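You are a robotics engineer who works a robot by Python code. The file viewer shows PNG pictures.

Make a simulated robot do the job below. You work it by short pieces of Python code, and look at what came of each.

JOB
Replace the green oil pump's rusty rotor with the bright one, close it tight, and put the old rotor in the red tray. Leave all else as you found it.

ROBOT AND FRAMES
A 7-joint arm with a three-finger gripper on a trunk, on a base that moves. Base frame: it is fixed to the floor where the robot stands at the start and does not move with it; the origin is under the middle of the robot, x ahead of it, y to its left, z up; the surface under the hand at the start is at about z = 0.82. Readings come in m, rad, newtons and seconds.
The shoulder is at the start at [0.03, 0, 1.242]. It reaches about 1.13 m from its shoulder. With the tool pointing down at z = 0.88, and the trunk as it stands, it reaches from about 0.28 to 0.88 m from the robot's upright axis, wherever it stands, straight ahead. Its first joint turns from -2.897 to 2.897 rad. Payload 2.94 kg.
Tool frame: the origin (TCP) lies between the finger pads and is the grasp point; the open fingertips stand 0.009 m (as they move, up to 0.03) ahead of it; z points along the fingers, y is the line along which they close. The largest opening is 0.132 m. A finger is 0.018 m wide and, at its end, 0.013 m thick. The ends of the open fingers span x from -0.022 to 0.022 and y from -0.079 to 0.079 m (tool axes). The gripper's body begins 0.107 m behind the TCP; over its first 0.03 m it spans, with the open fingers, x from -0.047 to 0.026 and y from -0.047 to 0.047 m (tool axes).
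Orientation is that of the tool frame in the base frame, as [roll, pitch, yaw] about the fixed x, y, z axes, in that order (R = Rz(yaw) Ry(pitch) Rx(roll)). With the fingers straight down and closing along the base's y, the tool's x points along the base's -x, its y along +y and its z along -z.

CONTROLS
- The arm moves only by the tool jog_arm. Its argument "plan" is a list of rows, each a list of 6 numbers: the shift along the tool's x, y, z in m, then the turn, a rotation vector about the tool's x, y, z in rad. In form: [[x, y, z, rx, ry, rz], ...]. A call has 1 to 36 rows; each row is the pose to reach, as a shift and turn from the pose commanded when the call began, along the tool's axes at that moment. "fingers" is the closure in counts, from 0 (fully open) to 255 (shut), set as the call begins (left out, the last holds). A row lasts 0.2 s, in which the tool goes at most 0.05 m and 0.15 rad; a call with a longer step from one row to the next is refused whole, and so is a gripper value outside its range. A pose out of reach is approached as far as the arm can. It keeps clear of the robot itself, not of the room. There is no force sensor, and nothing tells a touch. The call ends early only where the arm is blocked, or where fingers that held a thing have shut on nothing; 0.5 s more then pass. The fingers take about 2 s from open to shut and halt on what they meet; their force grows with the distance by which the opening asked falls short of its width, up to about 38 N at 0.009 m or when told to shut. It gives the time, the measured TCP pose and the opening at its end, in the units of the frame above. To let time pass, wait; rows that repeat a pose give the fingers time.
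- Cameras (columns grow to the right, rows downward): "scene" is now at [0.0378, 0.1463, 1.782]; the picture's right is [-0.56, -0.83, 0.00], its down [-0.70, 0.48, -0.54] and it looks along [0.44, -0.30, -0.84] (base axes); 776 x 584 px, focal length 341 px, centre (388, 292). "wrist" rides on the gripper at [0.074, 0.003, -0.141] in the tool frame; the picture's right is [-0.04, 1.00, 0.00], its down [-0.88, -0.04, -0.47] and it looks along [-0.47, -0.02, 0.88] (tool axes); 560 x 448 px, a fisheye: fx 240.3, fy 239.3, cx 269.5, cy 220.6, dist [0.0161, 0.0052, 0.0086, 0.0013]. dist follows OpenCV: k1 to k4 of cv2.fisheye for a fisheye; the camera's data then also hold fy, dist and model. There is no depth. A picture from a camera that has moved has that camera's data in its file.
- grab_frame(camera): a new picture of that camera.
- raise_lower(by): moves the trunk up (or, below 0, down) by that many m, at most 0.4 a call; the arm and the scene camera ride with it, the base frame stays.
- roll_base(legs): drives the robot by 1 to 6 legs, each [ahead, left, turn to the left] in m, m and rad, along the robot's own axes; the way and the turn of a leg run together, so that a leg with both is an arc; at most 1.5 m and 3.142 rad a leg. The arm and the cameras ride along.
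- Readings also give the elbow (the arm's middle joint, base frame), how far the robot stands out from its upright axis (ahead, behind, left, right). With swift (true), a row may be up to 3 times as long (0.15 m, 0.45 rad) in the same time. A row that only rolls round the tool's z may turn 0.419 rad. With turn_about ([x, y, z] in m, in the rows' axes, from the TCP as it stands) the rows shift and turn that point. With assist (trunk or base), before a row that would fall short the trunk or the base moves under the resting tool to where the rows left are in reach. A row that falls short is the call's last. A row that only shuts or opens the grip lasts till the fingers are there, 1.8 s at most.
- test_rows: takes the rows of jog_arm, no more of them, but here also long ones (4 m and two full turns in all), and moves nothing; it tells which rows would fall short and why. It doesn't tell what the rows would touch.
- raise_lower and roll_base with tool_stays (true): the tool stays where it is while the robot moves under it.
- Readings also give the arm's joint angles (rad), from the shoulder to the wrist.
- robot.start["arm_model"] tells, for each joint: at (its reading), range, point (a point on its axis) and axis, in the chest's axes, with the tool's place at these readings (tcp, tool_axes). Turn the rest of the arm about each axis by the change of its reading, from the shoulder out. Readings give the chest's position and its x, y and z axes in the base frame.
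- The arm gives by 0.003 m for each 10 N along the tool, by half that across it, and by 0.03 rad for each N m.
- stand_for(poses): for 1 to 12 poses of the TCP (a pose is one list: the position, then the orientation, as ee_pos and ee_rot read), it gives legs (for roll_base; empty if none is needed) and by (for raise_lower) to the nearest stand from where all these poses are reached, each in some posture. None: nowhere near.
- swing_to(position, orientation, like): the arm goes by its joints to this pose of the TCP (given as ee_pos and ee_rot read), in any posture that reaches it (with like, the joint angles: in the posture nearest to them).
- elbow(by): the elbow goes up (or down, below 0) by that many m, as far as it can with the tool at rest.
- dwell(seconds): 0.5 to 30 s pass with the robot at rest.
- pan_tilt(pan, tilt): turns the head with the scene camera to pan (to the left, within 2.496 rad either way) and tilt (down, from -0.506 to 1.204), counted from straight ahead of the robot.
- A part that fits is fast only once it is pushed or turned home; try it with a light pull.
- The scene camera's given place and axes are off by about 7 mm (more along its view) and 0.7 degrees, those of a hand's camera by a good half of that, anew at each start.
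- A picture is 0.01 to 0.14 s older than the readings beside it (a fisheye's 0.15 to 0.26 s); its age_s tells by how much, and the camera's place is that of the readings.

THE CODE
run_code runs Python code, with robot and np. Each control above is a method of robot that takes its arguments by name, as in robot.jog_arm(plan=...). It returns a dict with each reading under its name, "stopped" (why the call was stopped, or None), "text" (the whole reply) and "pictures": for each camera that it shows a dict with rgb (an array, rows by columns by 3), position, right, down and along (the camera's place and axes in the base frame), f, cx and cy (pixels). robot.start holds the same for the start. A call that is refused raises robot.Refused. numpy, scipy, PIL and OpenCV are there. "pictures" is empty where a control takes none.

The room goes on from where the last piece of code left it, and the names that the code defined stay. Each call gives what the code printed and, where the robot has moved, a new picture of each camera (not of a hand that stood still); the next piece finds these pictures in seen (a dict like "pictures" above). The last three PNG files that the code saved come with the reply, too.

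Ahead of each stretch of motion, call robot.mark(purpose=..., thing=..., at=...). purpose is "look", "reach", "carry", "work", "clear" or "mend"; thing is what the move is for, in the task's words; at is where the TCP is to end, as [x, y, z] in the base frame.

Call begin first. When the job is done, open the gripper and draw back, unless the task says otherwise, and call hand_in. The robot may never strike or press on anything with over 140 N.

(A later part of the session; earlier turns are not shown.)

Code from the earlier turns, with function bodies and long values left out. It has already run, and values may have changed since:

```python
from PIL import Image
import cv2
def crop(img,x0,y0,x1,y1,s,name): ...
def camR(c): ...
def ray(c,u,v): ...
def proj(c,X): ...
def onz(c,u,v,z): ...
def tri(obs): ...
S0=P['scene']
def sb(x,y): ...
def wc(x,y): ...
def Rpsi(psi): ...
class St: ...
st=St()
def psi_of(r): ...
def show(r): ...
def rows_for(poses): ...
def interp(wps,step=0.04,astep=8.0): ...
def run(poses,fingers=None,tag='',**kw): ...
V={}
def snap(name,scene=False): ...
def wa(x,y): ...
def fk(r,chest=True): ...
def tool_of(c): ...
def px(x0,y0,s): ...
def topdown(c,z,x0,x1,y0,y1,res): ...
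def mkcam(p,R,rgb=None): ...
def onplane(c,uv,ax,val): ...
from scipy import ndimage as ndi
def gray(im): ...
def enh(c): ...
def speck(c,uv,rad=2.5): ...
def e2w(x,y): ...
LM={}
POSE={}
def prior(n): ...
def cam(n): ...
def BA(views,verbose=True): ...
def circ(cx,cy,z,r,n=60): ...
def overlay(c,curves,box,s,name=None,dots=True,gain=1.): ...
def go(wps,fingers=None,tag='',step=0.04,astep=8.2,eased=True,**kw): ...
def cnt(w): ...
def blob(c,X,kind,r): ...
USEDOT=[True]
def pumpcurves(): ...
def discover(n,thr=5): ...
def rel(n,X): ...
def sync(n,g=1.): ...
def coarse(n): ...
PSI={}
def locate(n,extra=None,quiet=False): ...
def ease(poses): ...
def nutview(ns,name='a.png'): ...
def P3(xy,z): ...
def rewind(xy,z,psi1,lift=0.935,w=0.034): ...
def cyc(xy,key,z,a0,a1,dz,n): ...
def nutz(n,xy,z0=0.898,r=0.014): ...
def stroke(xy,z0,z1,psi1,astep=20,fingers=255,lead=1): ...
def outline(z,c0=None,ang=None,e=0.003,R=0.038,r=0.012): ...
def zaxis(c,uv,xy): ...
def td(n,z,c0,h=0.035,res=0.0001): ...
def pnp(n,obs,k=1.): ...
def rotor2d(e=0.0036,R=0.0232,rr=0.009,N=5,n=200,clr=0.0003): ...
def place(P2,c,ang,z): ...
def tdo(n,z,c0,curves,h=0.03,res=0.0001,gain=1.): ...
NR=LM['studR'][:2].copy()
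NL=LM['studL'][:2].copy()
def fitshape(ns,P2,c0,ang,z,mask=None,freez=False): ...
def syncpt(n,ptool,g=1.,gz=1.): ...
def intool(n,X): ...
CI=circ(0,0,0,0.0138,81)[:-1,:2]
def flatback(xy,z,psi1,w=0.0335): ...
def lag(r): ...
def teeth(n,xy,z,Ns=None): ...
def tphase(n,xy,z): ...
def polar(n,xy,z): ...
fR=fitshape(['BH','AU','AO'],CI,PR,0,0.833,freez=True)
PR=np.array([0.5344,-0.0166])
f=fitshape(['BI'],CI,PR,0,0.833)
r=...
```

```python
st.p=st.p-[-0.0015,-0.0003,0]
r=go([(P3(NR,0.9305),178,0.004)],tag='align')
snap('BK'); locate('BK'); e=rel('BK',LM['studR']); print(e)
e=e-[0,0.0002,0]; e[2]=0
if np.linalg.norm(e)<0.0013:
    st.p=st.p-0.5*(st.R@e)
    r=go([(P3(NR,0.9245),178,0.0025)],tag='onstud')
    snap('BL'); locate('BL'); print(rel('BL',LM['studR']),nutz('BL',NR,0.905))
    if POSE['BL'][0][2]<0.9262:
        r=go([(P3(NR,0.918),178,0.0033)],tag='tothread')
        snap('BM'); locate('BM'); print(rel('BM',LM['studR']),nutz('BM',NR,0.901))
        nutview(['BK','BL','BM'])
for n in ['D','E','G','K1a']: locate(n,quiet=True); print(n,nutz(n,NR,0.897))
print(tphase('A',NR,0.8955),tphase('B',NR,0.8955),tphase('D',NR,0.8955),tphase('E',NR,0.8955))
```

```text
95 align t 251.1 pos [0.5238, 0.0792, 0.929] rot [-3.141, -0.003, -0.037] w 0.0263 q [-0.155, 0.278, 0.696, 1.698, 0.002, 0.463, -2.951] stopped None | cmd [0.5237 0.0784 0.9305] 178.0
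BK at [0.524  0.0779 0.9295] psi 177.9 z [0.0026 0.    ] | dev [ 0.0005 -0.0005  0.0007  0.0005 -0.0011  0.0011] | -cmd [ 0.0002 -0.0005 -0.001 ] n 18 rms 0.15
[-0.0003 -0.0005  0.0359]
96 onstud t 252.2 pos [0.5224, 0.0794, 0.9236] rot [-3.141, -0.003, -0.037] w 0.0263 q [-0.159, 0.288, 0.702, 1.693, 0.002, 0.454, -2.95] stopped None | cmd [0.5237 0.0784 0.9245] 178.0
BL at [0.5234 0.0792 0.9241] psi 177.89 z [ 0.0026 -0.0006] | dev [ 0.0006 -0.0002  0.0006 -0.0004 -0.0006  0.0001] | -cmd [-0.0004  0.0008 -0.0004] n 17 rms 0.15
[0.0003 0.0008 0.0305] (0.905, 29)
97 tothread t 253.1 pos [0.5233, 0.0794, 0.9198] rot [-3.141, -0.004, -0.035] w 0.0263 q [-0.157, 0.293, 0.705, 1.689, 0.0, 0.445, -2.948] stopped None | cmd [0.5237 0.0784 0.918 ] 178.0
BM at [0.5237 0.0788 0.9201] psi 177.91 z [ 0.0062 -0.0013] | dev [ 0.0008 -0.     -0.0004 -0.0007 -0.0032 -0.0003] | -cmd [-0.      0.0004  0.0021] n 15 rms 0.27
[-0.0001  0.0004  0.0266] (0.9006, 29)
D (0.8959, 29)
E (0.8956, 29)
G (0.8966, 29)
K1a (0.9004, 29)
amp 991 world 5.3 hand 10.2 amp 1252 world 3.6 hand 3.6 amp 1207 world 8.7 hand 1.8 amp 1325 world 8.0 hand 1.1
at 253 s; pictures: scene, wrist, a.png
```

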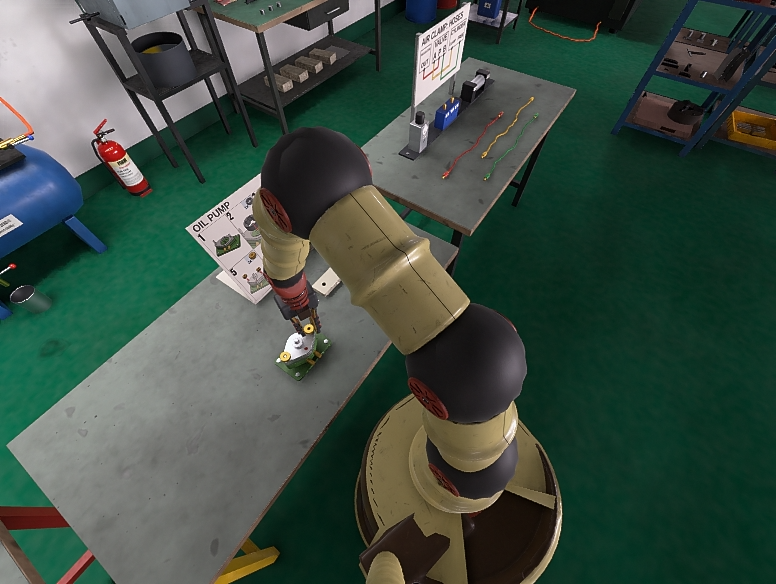

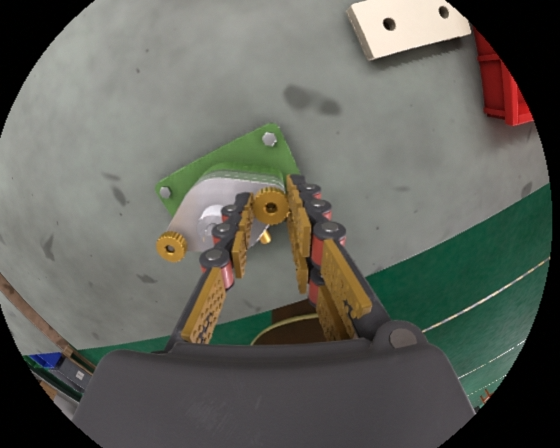

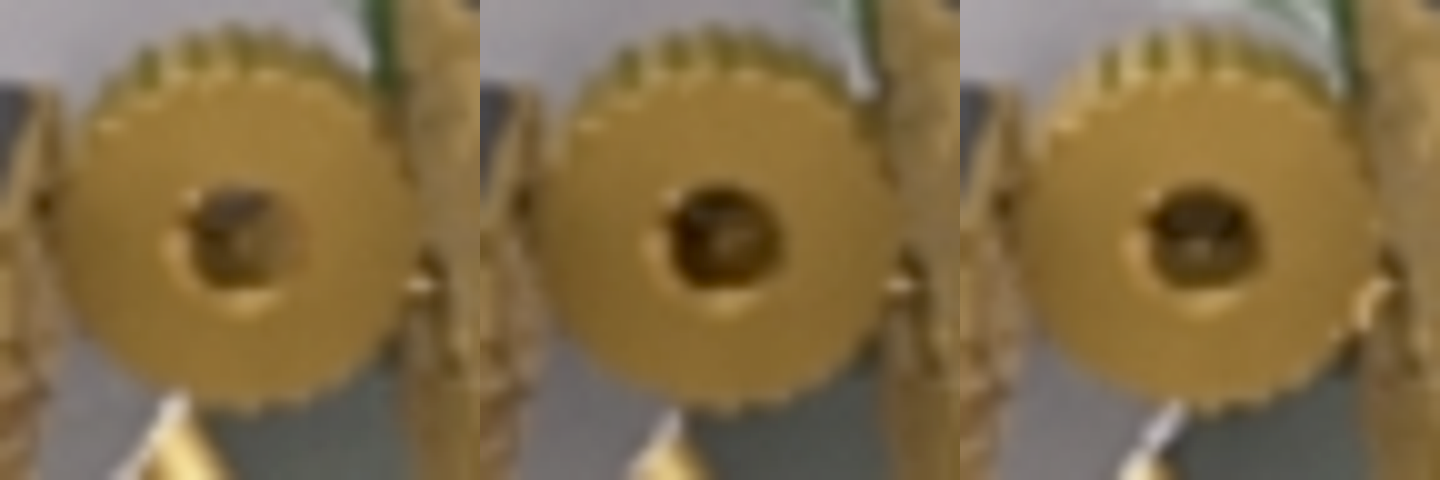

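```python
robot.mark(purpose='work',thing="screw the right nut tight",at=[*NR,0.915])
r=go([(P3(NR,0.917),-160)],astep=17,tag='screw')
n='BN';snap(n); locate(n); zprev=nutz(n,NR,0.9)[0]; print('>>',rel(n,LM['studR']),zprev,lag(r))
zs=0.9185
if not r['stopped'] and zprev<0.9002:
  for i in range(3):
    n='BO%d'%i
    r=rewind(NR,zs,178,lift=0.936)
    snap(n+'a'); locate(n+'a',quiet=True); e=rel(n+'a',LM['studR']); print(e,nutz(n+'a',NR,zprev))
    if r['stopped'] or np.abs(e[:2]).max()>0.0025: break
    r=stroke(NR,zs,zs-0.0012,-160); zs-=0.0012
    snap(n); locate(n); z1=nutz(n,NR,zprev-0.001)[0]; print('>>',rel(n,LM['studR']),z1,lag(r))
    d=zprev-z1; zprev=z1
    if r['stopped'] or d<0.0005: break
nutview(['BN',n,'E'])
```

```text
98 screw t 258.0 pos [0.5231, 0.0792, 0.9187] rot [-3.141, -0.003, 0.351] w 0.0263 q [-0.159, 0.291, 0.71, 1.686, -0.002, 0.445, 2.95] stopped None | cmd [0.5237 0.0784 0.917 ] -160.0
BN at [0.5239 0.0788 0.9187] psi -159.51 z [ 0.006  -0.0023] | dev [ 0.0008 -0.0003 -0.0001 -0.0015 -0.0032  0.0065] | -cmd [0.0001 0.0003 0.0017] n 13 rms 0.09
>> [-0.0004  0.0002  0.0251] 0.8994 0.11
99 rewind t 262.6 pos [0.5213, 0.0787, 0.919] rot [-3.138, 0.002, -0.03] w 0.0341 q [-0.155, 0.29, 0.712, 1.688, 0.009, 0.449, -2.965] stopped None | cmd [0.5237 0.0784 0.9185] 178.0
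[0.0018 0.0001 0.0254] (0.8998, 29)
100 stroke t 267.8 pos [0.5229, 0.0783, 0.9165] rot [3.139, 0.001, 0.353] w 0.0264 q [-0.161, 0.295, 0.712, 1.684, -0.007, 0.445, 2.957] stopped None | cmd [0.5237 0.0784 0.9173] -160.0
BO0 at [0.5233 0.0785 0.9165] psi -159.57 z [ 0.0011 -0.0034] | dev [-0.     -0.0002  0.0001  0.     -0.0008  0.0053] | -cmd [-0.0004  0.0001 -0.0008] n 13 rms 0.1
>> [0.0004 0.0002 0.0229] 0.898 0.23
101 rewind t 272.5 pos [0.5225, 0.0781, 0.9168] rot [3.135, 0.003, -0.032] w 0.0339 q [-0.159, 0.298, 0.707, 1.686, -0.009, 0.449, -2.941] stopped None | cmd [0.5237 0.0784 0.9173] 178.0
[ 0.0009 -0.0005  0.0239] (0.898, 29)
102 stroke t 277.4 pos [0.5226, 0.0791, 0.9142] rot [3.139, -0.005, 0.347] w 0.0267 q [-0.159, 0.291, 0.717, 1.686, -0.002, 0.433, 2.953] stopped None | cmd [0.5237 0.0784 0.9161] -160.0
BO1 at [0.5232 0.0785 0.915 ] psi -159.31 z [ 0.0005 -0.0045] | dev [ 0.0007 -0.0005  0.0006 -0.0037  0.0051  0.0143] | -cmd [-0.0005  0.0001 -0.0011] n 14 rms 0.09
>> [0.0005 0.0002 0.0214] 0.8972 -0.12
103 rewind t 282.0 pos [0.5218, 0.0794, 0.9149] rot [3.137, -0.001, -0.034] w 0.0346 q [-0.161, 0.293, 0.721, 1.681, -0.012, 0.443, -2.937] stopped None | cmd [0.5237 0.0784 0.9161] 178.0
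[0.0015 0.0007 0.0231] (0.8974, 29)
104 stroke t 287.2 pos [0.5229, 0.0795, 0.9144] rot [3.138, 0.005, 0.346] w 0.0265 q [-0.159, 0.295, 0.721, 1.676, -0.003, 0.447, 2.955] stopped None | cmd [0.5237 0.0784 0.9149] -160.0
BO2 at [0.5234 0.0785 0.9141] psi -159.7 z [-0.0018 -0.0024] | dev [ 0.0003 -0.0008 -0.0006  0.0023 -0.0016  0.0088] | -cmd [-0.0003  0.0001 -0.0008] n 13 rms 0.12
>> [0.0003 0.0002 0.0205] 0.8957 -0.17
at 287 s; pictures: scene, wrist, a.png
```

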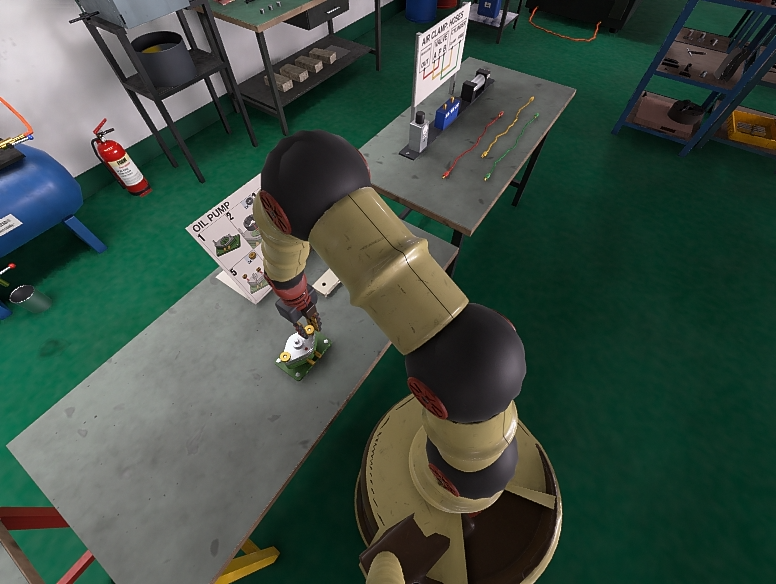

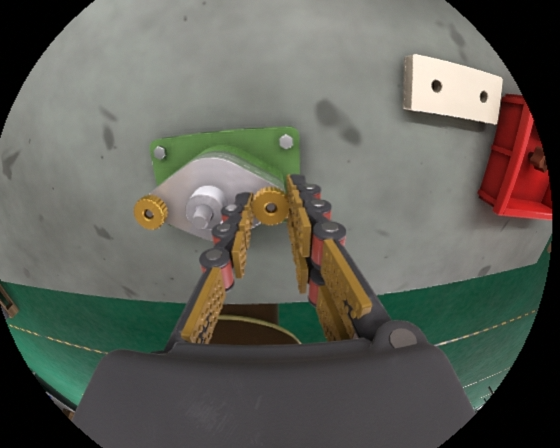

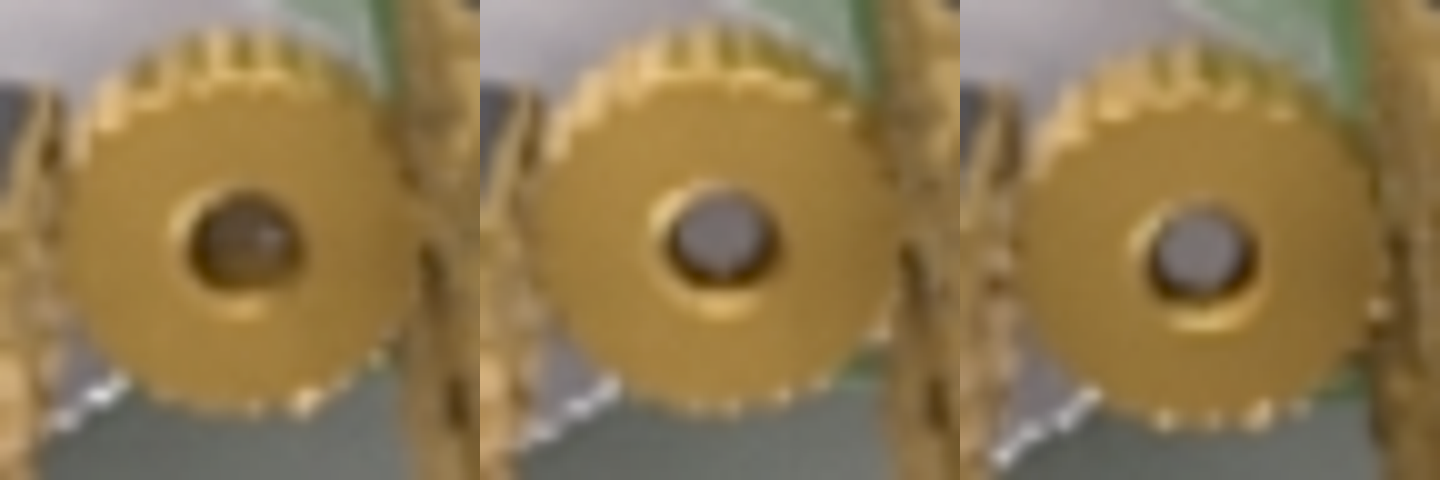

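```python
st.p=st.p-[0.0007,0,0]
r=rewind(NR,0.9152,150,lift=0.936)
snap('BPa'); locate('BPa',quiet=True); e=rel('BPa',LM['studR']); print(e,nutz('BPa',NR,0.8955))
if not r['stopped'] and np.abs(e[:2]).max()<0.0025:
    r=stroke(NR,0.9152,0.9146,-33,astep=12); print('lag',lag(r))
    snap('BP'); locate('BP'); print(nutz('BP',NR,0.8955),tphase('BP',NR,0.8955),'| left',tphase('BP',NL,0.8955))
    nutview(['BPa','BP'])
```

```text
105 rewind t 291.8 pos [0.5223, 0.0787, 0.9132] rot [3.137, 0.002, -0.522] w 0.034 q [-0.159, 0.298, 0.721, 1.674, -0.002, 0.45, -2.461] stopped None | cmd [0.5237 0.0784 0.9152] 150.0
[ 0.0006 -0.0006  0.0212] (0.8955, 28)
106 stroke t 296.6 pos [0.5191, 0.0812, 0.9137] rot [3.139, -0.012, 2.58] w 0.0275 q [-0.154, 0.3, 0.719, 1.674, 0.026, 0.45, 0.695] stopped None | cmd [0.5237 0.0784 0.9146] -33.0
lag 0.82
BP at [0.52   0.0813 0.9133] psi -32.02 z [-0.0086  0.0069] | dev [ 0.0004 -0.     -0.0004 -0.0014  0.0003  0.0043] | -cmd [-0.0037  0.0029 -0.0013] n 16 rms 0.22
(0.896, 29) amp 865 world 3.1 hand 5.2 | left amp 2936 world 8.3 hand 10.4
at 297 s; pictures: scene, wrist, a.png
```

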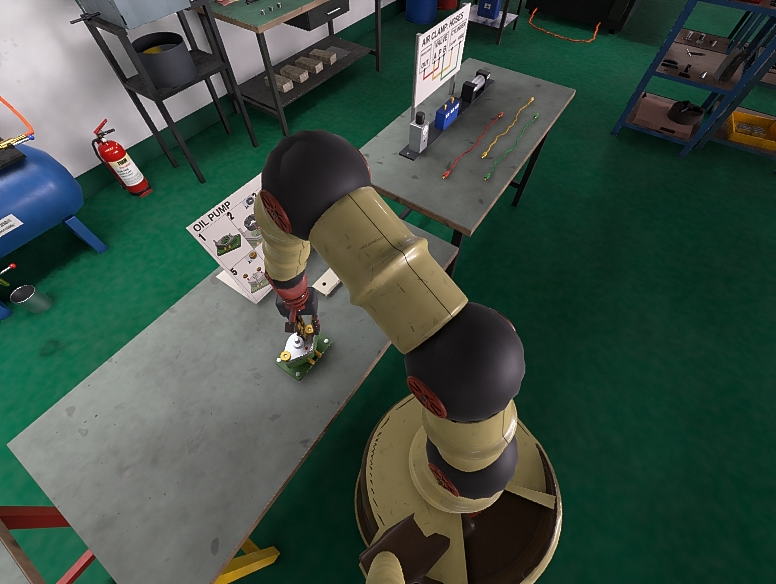

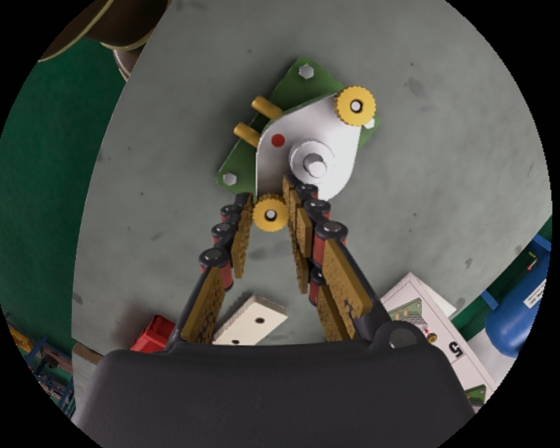

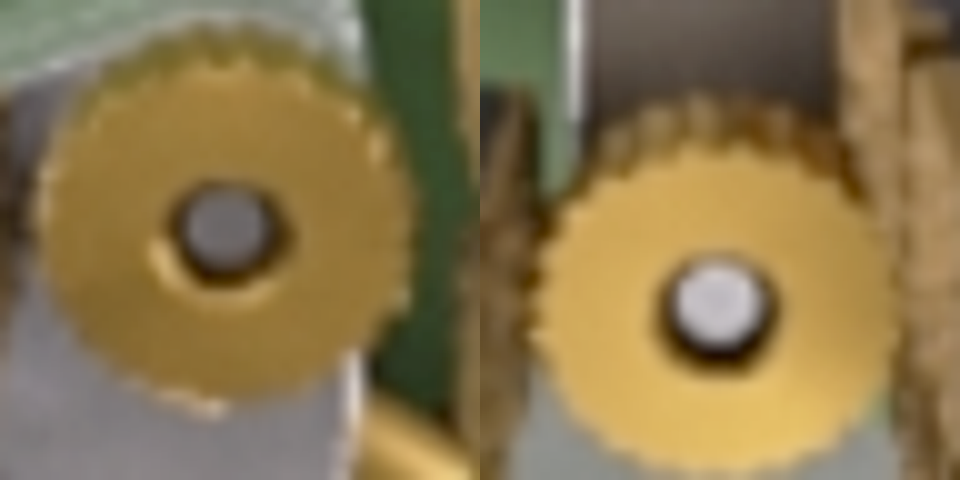

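```python
robot.mark(purpose='mend',thing="recentre the grip on the right nut",at=[*NR,0.9146])
r=run([(st.p.copy(),st.psi),(P3(NR,0.9148),-39),(P3(NR,0.9148),-39.9),(P3(NR,0.9148),-40)],fingers=cnt(0.0335),tag='loosen')
snap('BQa'); locate('BQa'); e=rel('BQa',LM['studR']); print(e,nutz('BQa',NR,0.8955),tphase('BQa',NR,0.8955))
if not r['stopped'] and np.abs(e[:2]).max()<0.002:
    robot.mark(purpose='work',thing="screw the right nut tight",at=[*NR,0.915])
    r=stroke(NR,0.9148,0.9147,-62.5,astep=7.5); print('lag',lag(r))
    snap('BQ'); locate('BQ'); print(rel('BQ',LM['studR']),nutz('BQ',NR,0.8955),tphase('BQ',NR,0.8955),'| left',tphase('BQ',NL,0.8955))
    nutview(['BP','BQa','BQ'])
    Image.fromarray(np.vstack([polar(n,NR,0.8955) for n in ['A','B','BP','BQa','BQ']])).save('b.png')
```

```text
107 loosen t 298.1 pos [0.5238, 0.0794, 0.9135] rot [3.141, 0.0, 2.446] w 0.033 q [-0.157, 0.298, 0.719, 1.676, 0.002, 0.445, 0.852] stopped None | cmd [0.5237 0.0784 0.9148] -40
BQa at [0.5226 0.0792 0.9139] psi -39.94 z [ 0.001  -0.0003] | dev [-0.0015  0.      0.0001 -0.0006 -0.0004 -0.0009] | -cmd [-0.0012  0.0008 -0.0009] n 16 rms 0.25
[-0.0014  0.0001  0.0203] (0.8957, 29) amp 968 world 3.7 hand 13.7
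108 stroke t 300.5 pos [0.523, 0.0795, 0.9144] rot [3.141, -0.001, 2.06] w 0.0269 q [-0.157, 0.295, 0.721, 1.677, 0.002, 0.443, 1.237] stopped None | cmd [0.5237 0.0784 0.9147] -62.5
lag 0.53
BQ at [0.5236 0.0802 0.9145] psi -62.04 z [-0.0013  0.0001] | dev [ 0.0002  0.0007  0.     -0.0004  0.0022 -0.0005] | -cmd [-0.0002  0.0017 -0.0002] n 19 rms 0.19
[-0.0016 -0.0007  0.0209] (0.895, 29) amp 135 world 4.9 hand 6.9 | left amp 1856 world 7.2 hand 9.2
at 301 s; pictures: scene, wrist, a.png, b.png
```

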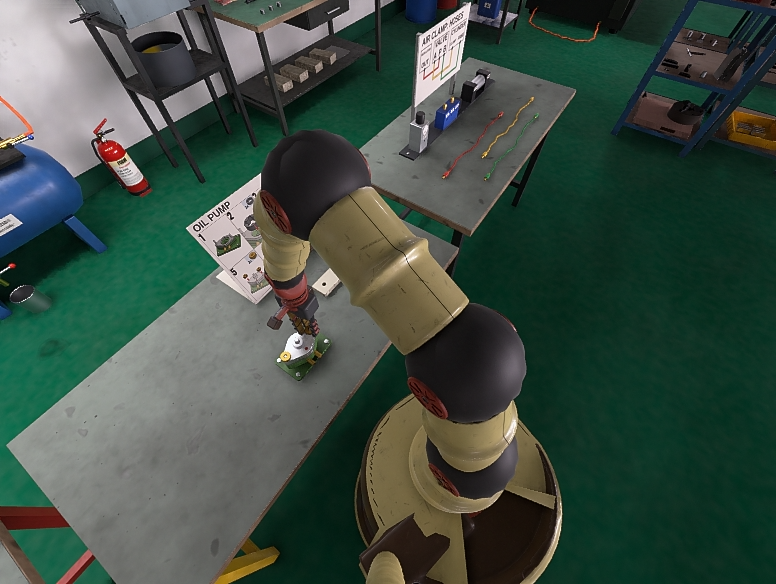

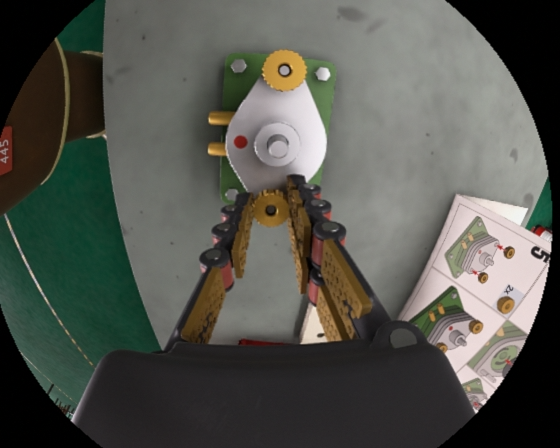

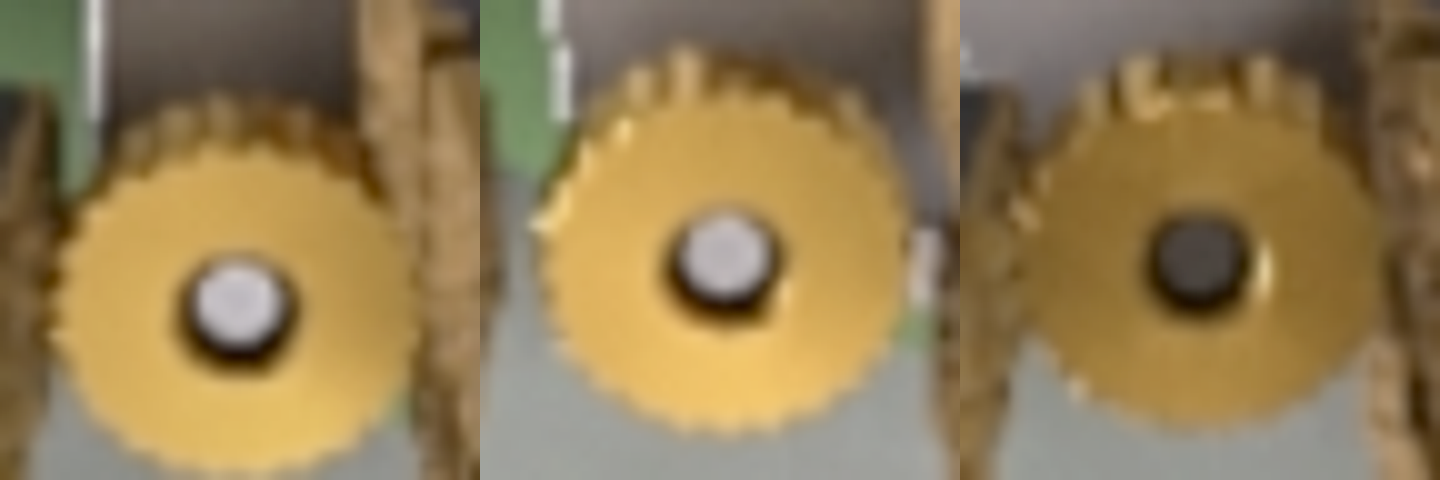

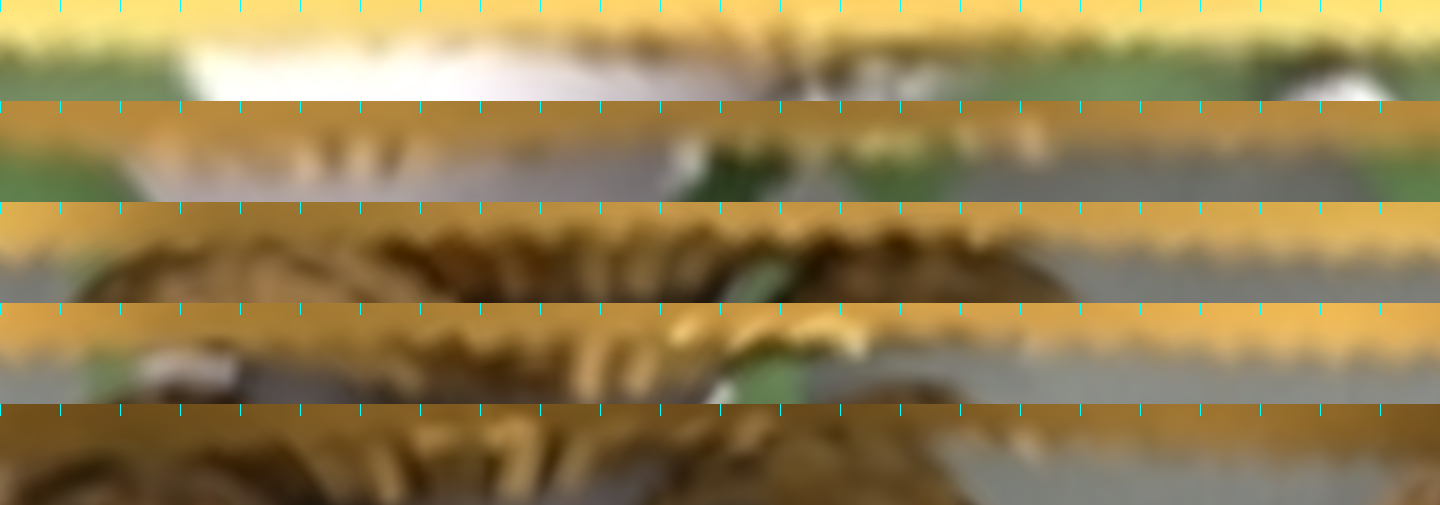

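```python
def prof(n,xy,a0,a1,z=0.8955):
    c=cam(n); im=c['rgb'].astype(np.float32); xy=fitshape([n],CI,np.array(xy),0,z)[0]
    a=np.radians(np.arange(a0,a1,0.25))
    def s(r_):
        uv=proj(c,np.stack([xy[0]+r_*np.cos(a),xy[1]+r_*np.sin(a),np.full(len(a),z)],1)); return np.stack([ndi.map_coordinates(im[...,k],[uv[:,1],uv[:,0]],order=3) for k in range(3)],1)
    A_=ndi.gaussian_filter1d(s(0.0115),20,axis=0);B_=ndi.gaussian_filter1d(s(0.016),20,axis=0); d=A_-B_
    v=sum(((s(r_)-B_)*d).sum(1)/(d*d).sum(1) for r_ in np.arange(0.0126,0.015,0.0002))*0.2
    return a,v-ndi.gaussian_filter1d(v,28)
img=np.full((800,1200,3),255,np.uint8)
for j,n in enumerate(['A','BP','BQa','BQ']):
    a,v=prof(n,NR,265,350); w=np.hanning(len(v))
    print(n,[(N,round(abs((v*w*np.exp(1j*N*a)).sum()),1),round(np.degrees(np.angle((v*w*np.exp(1j*N*a)).sum()))/N%(360/N),1)) for N in (24,25,26)])
    cv2.polylines(img,[np.int32(np.c_[np.linspace(0,1199,len(v)),100+200*j-v*300])],False,(0,0,0),2)
Image.fromarray(img).save('a.png')
```

```text
A [(24, np.float64(14.1), np.float64(5.8)), (25, np.float64(13.6), np.float64(3.7)), (26, np.float64(11.9), np.float64(1.7))]
BP [(24, np.float64(11.0), np.float64(3.7)), (25, np.float64(11.1), np.float64(1.4)), (26, np.float64(10.4), np.float64(13.1))]
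BQa [(24, np.float64(10.2), np.float64(4.1)), (25, np.float64(10.5), np.float64(1.9)), (26, np.float64(10.2), np.float64(13.8))]
BQ [(24, np.float64(7.5), np.float64(3.9)), (25, np.float64(7.0), np.float64(1.9)), (26, np.float64(6.2), np.float64(0.0))]
at 301 s; pictures: a.png
```

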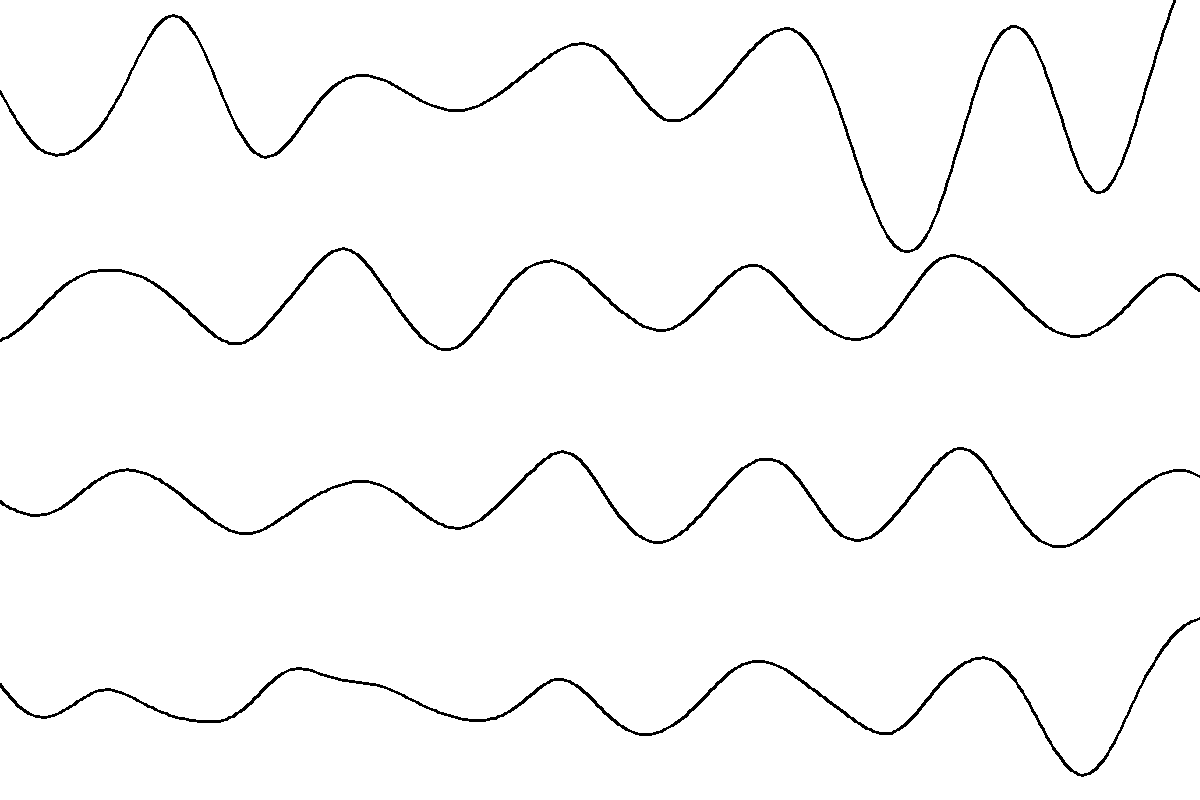

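```python
robot.mark(purpose='clear',thing="the closed oil pump",at=[0.49,-0.02,1.04])
r=run([(st.p.copy(),st.psi),(P3(NR,0.925),-62.5),(P3(NR,0.955),-62.5)],fingers=cnt(0.035),tag='release')
r=go([(P3(NR+[-0.003,-0.008],0.99),-58),([0.49,-0.02,1.04],-35)],fingers=0,tag='back')
snap('END',True); USEDOT[0]=True; locate('END')
locate('E',quiet=True)
Image.fromarray(np.vstack([overlay(cam(n),[outline(0.8803,R=0.037,r=0.0115),circ(*NL,0.8955,0.014)],(125,120,310,245),5) for n in('E','BO2')])).save('a.png')
Image.fromarray(np.hstack([overlay(c,[],(180,140,430,410),3) for c in(S0,V['END_s'])])).save('b.png')
Image.fromarray(np.hstack([topdown(cam(n),0.845,0.40,0.85,-0.42,0.28,0.001) for n in('C','END')])).save('c.png')
```

```text
109 release t 302.6 pos [0.5227, 0.08, 0.9551] rot [3.141, 0.002, 2.049] w 0.0351 q [-0.159, 0.229, 0.686, 1.709, -0.002, 0.513, 1.251] stopped None | cmd [0.5237 0.0784 0.955 ] -62.5
110 back t 305.1 pos [0.4881, -0.018, 1.0396] rot [-3.137, 0.001, 2.527] w 0.1314 q [0.042, 0.03, 0.632, 1.845, -0.005, 0.632, 0.578] stopped None | cmd [ 0.49 -0.02  1.04] -35.0
END at [ 0.4886 -0.0181  1.0394] psi -35.25 z [ 0.     -0.0046] | dev [-0.0005 -0.0004  0.0002 -0.0016 -0.0013 -0.0003] | -cmd [-0.0014  0.0019 -0.0006] n 18 rms 0.25
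at 305 s; pictures: scene, wrist, a.png, b.png, c.png
```

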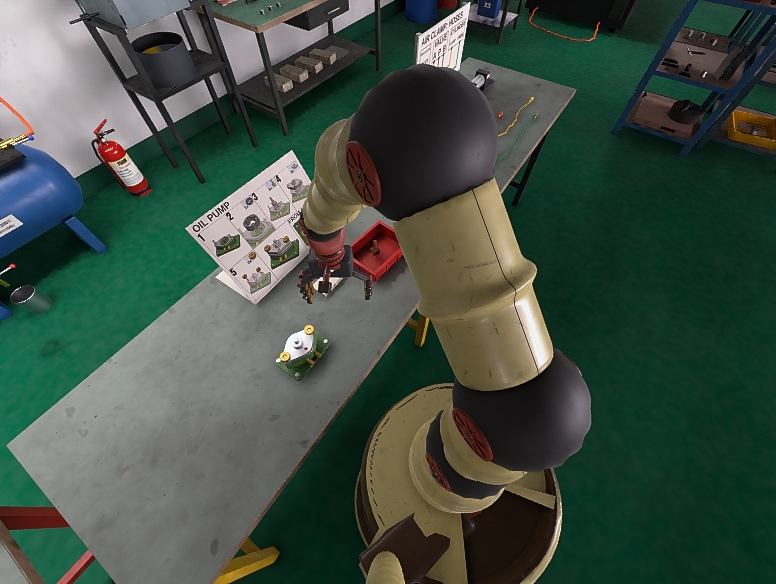

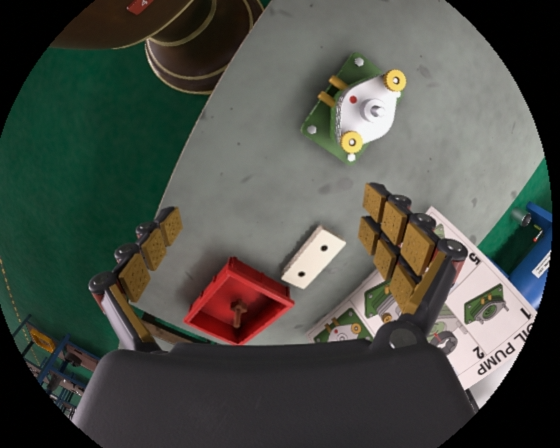

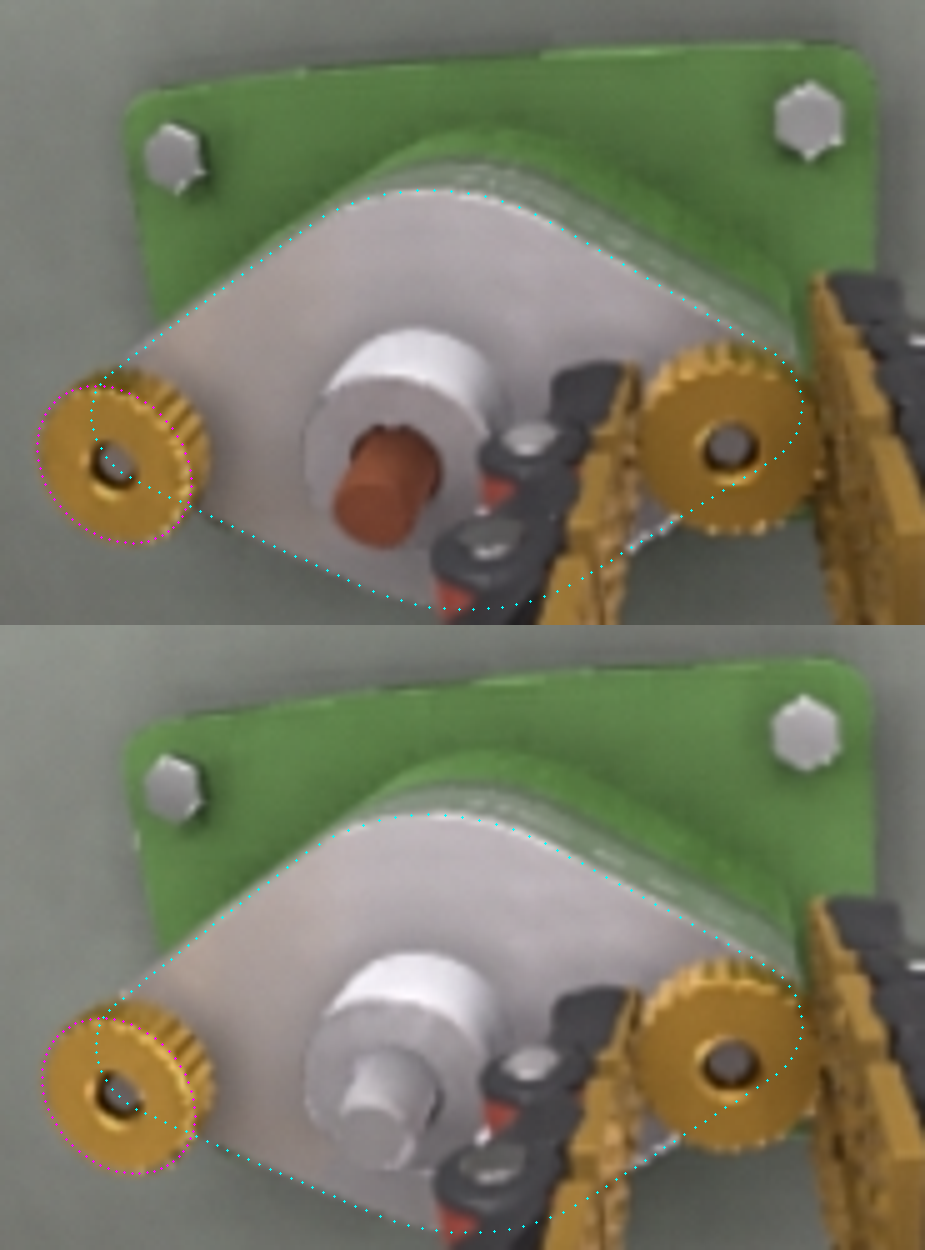

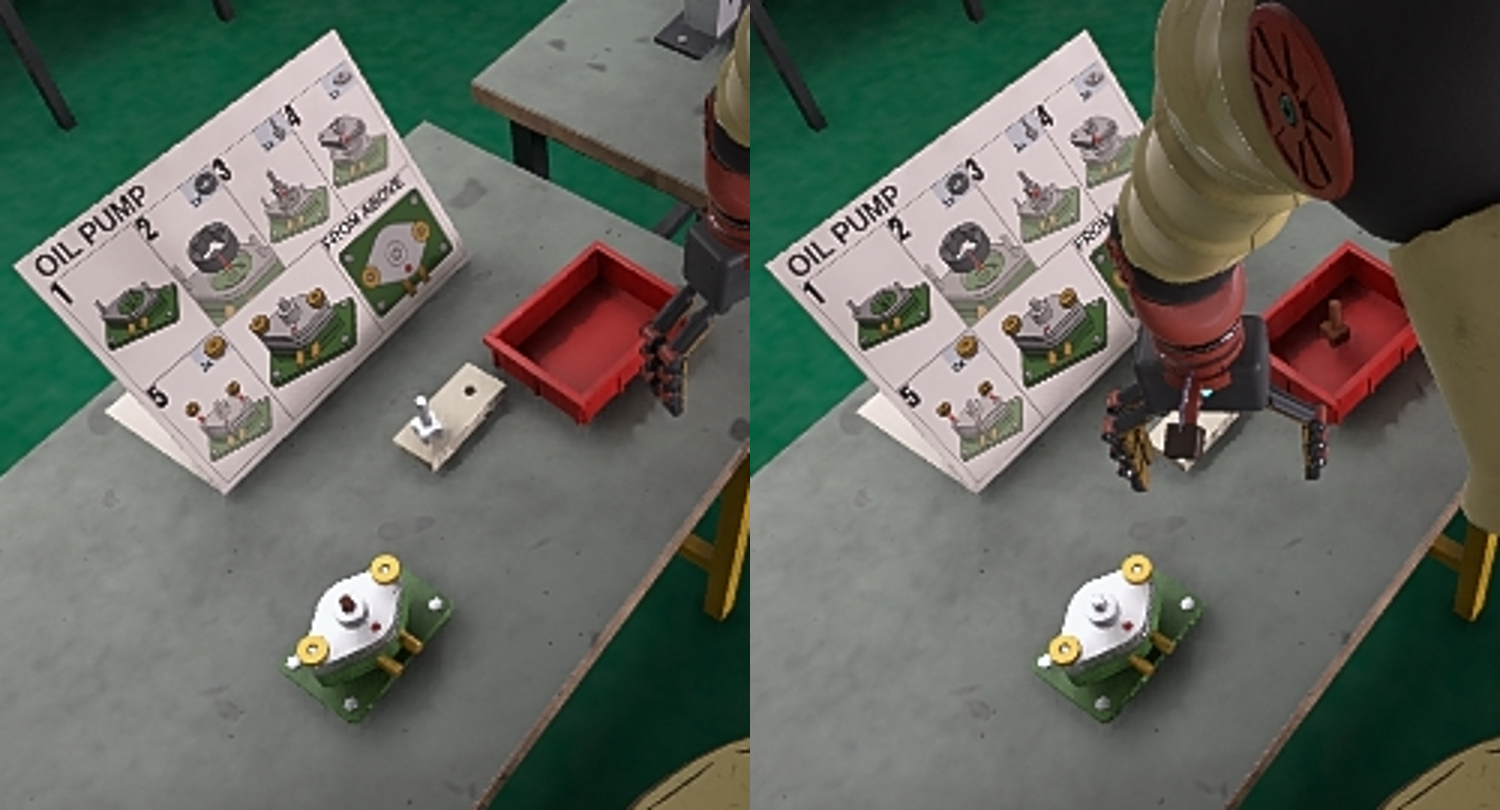

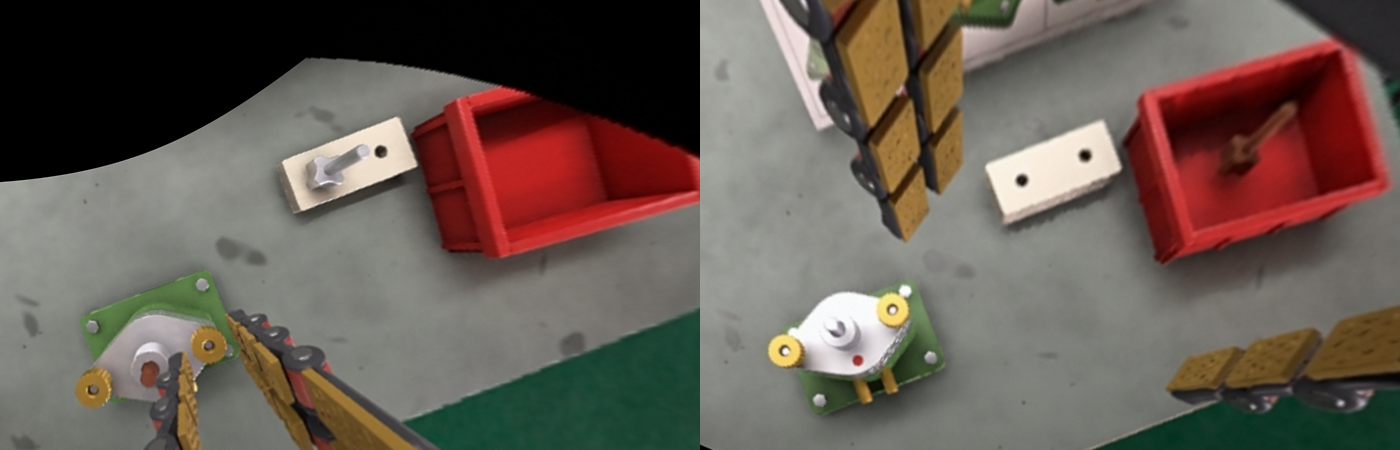

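Request:
hand_in()

```text
Handed in.
```

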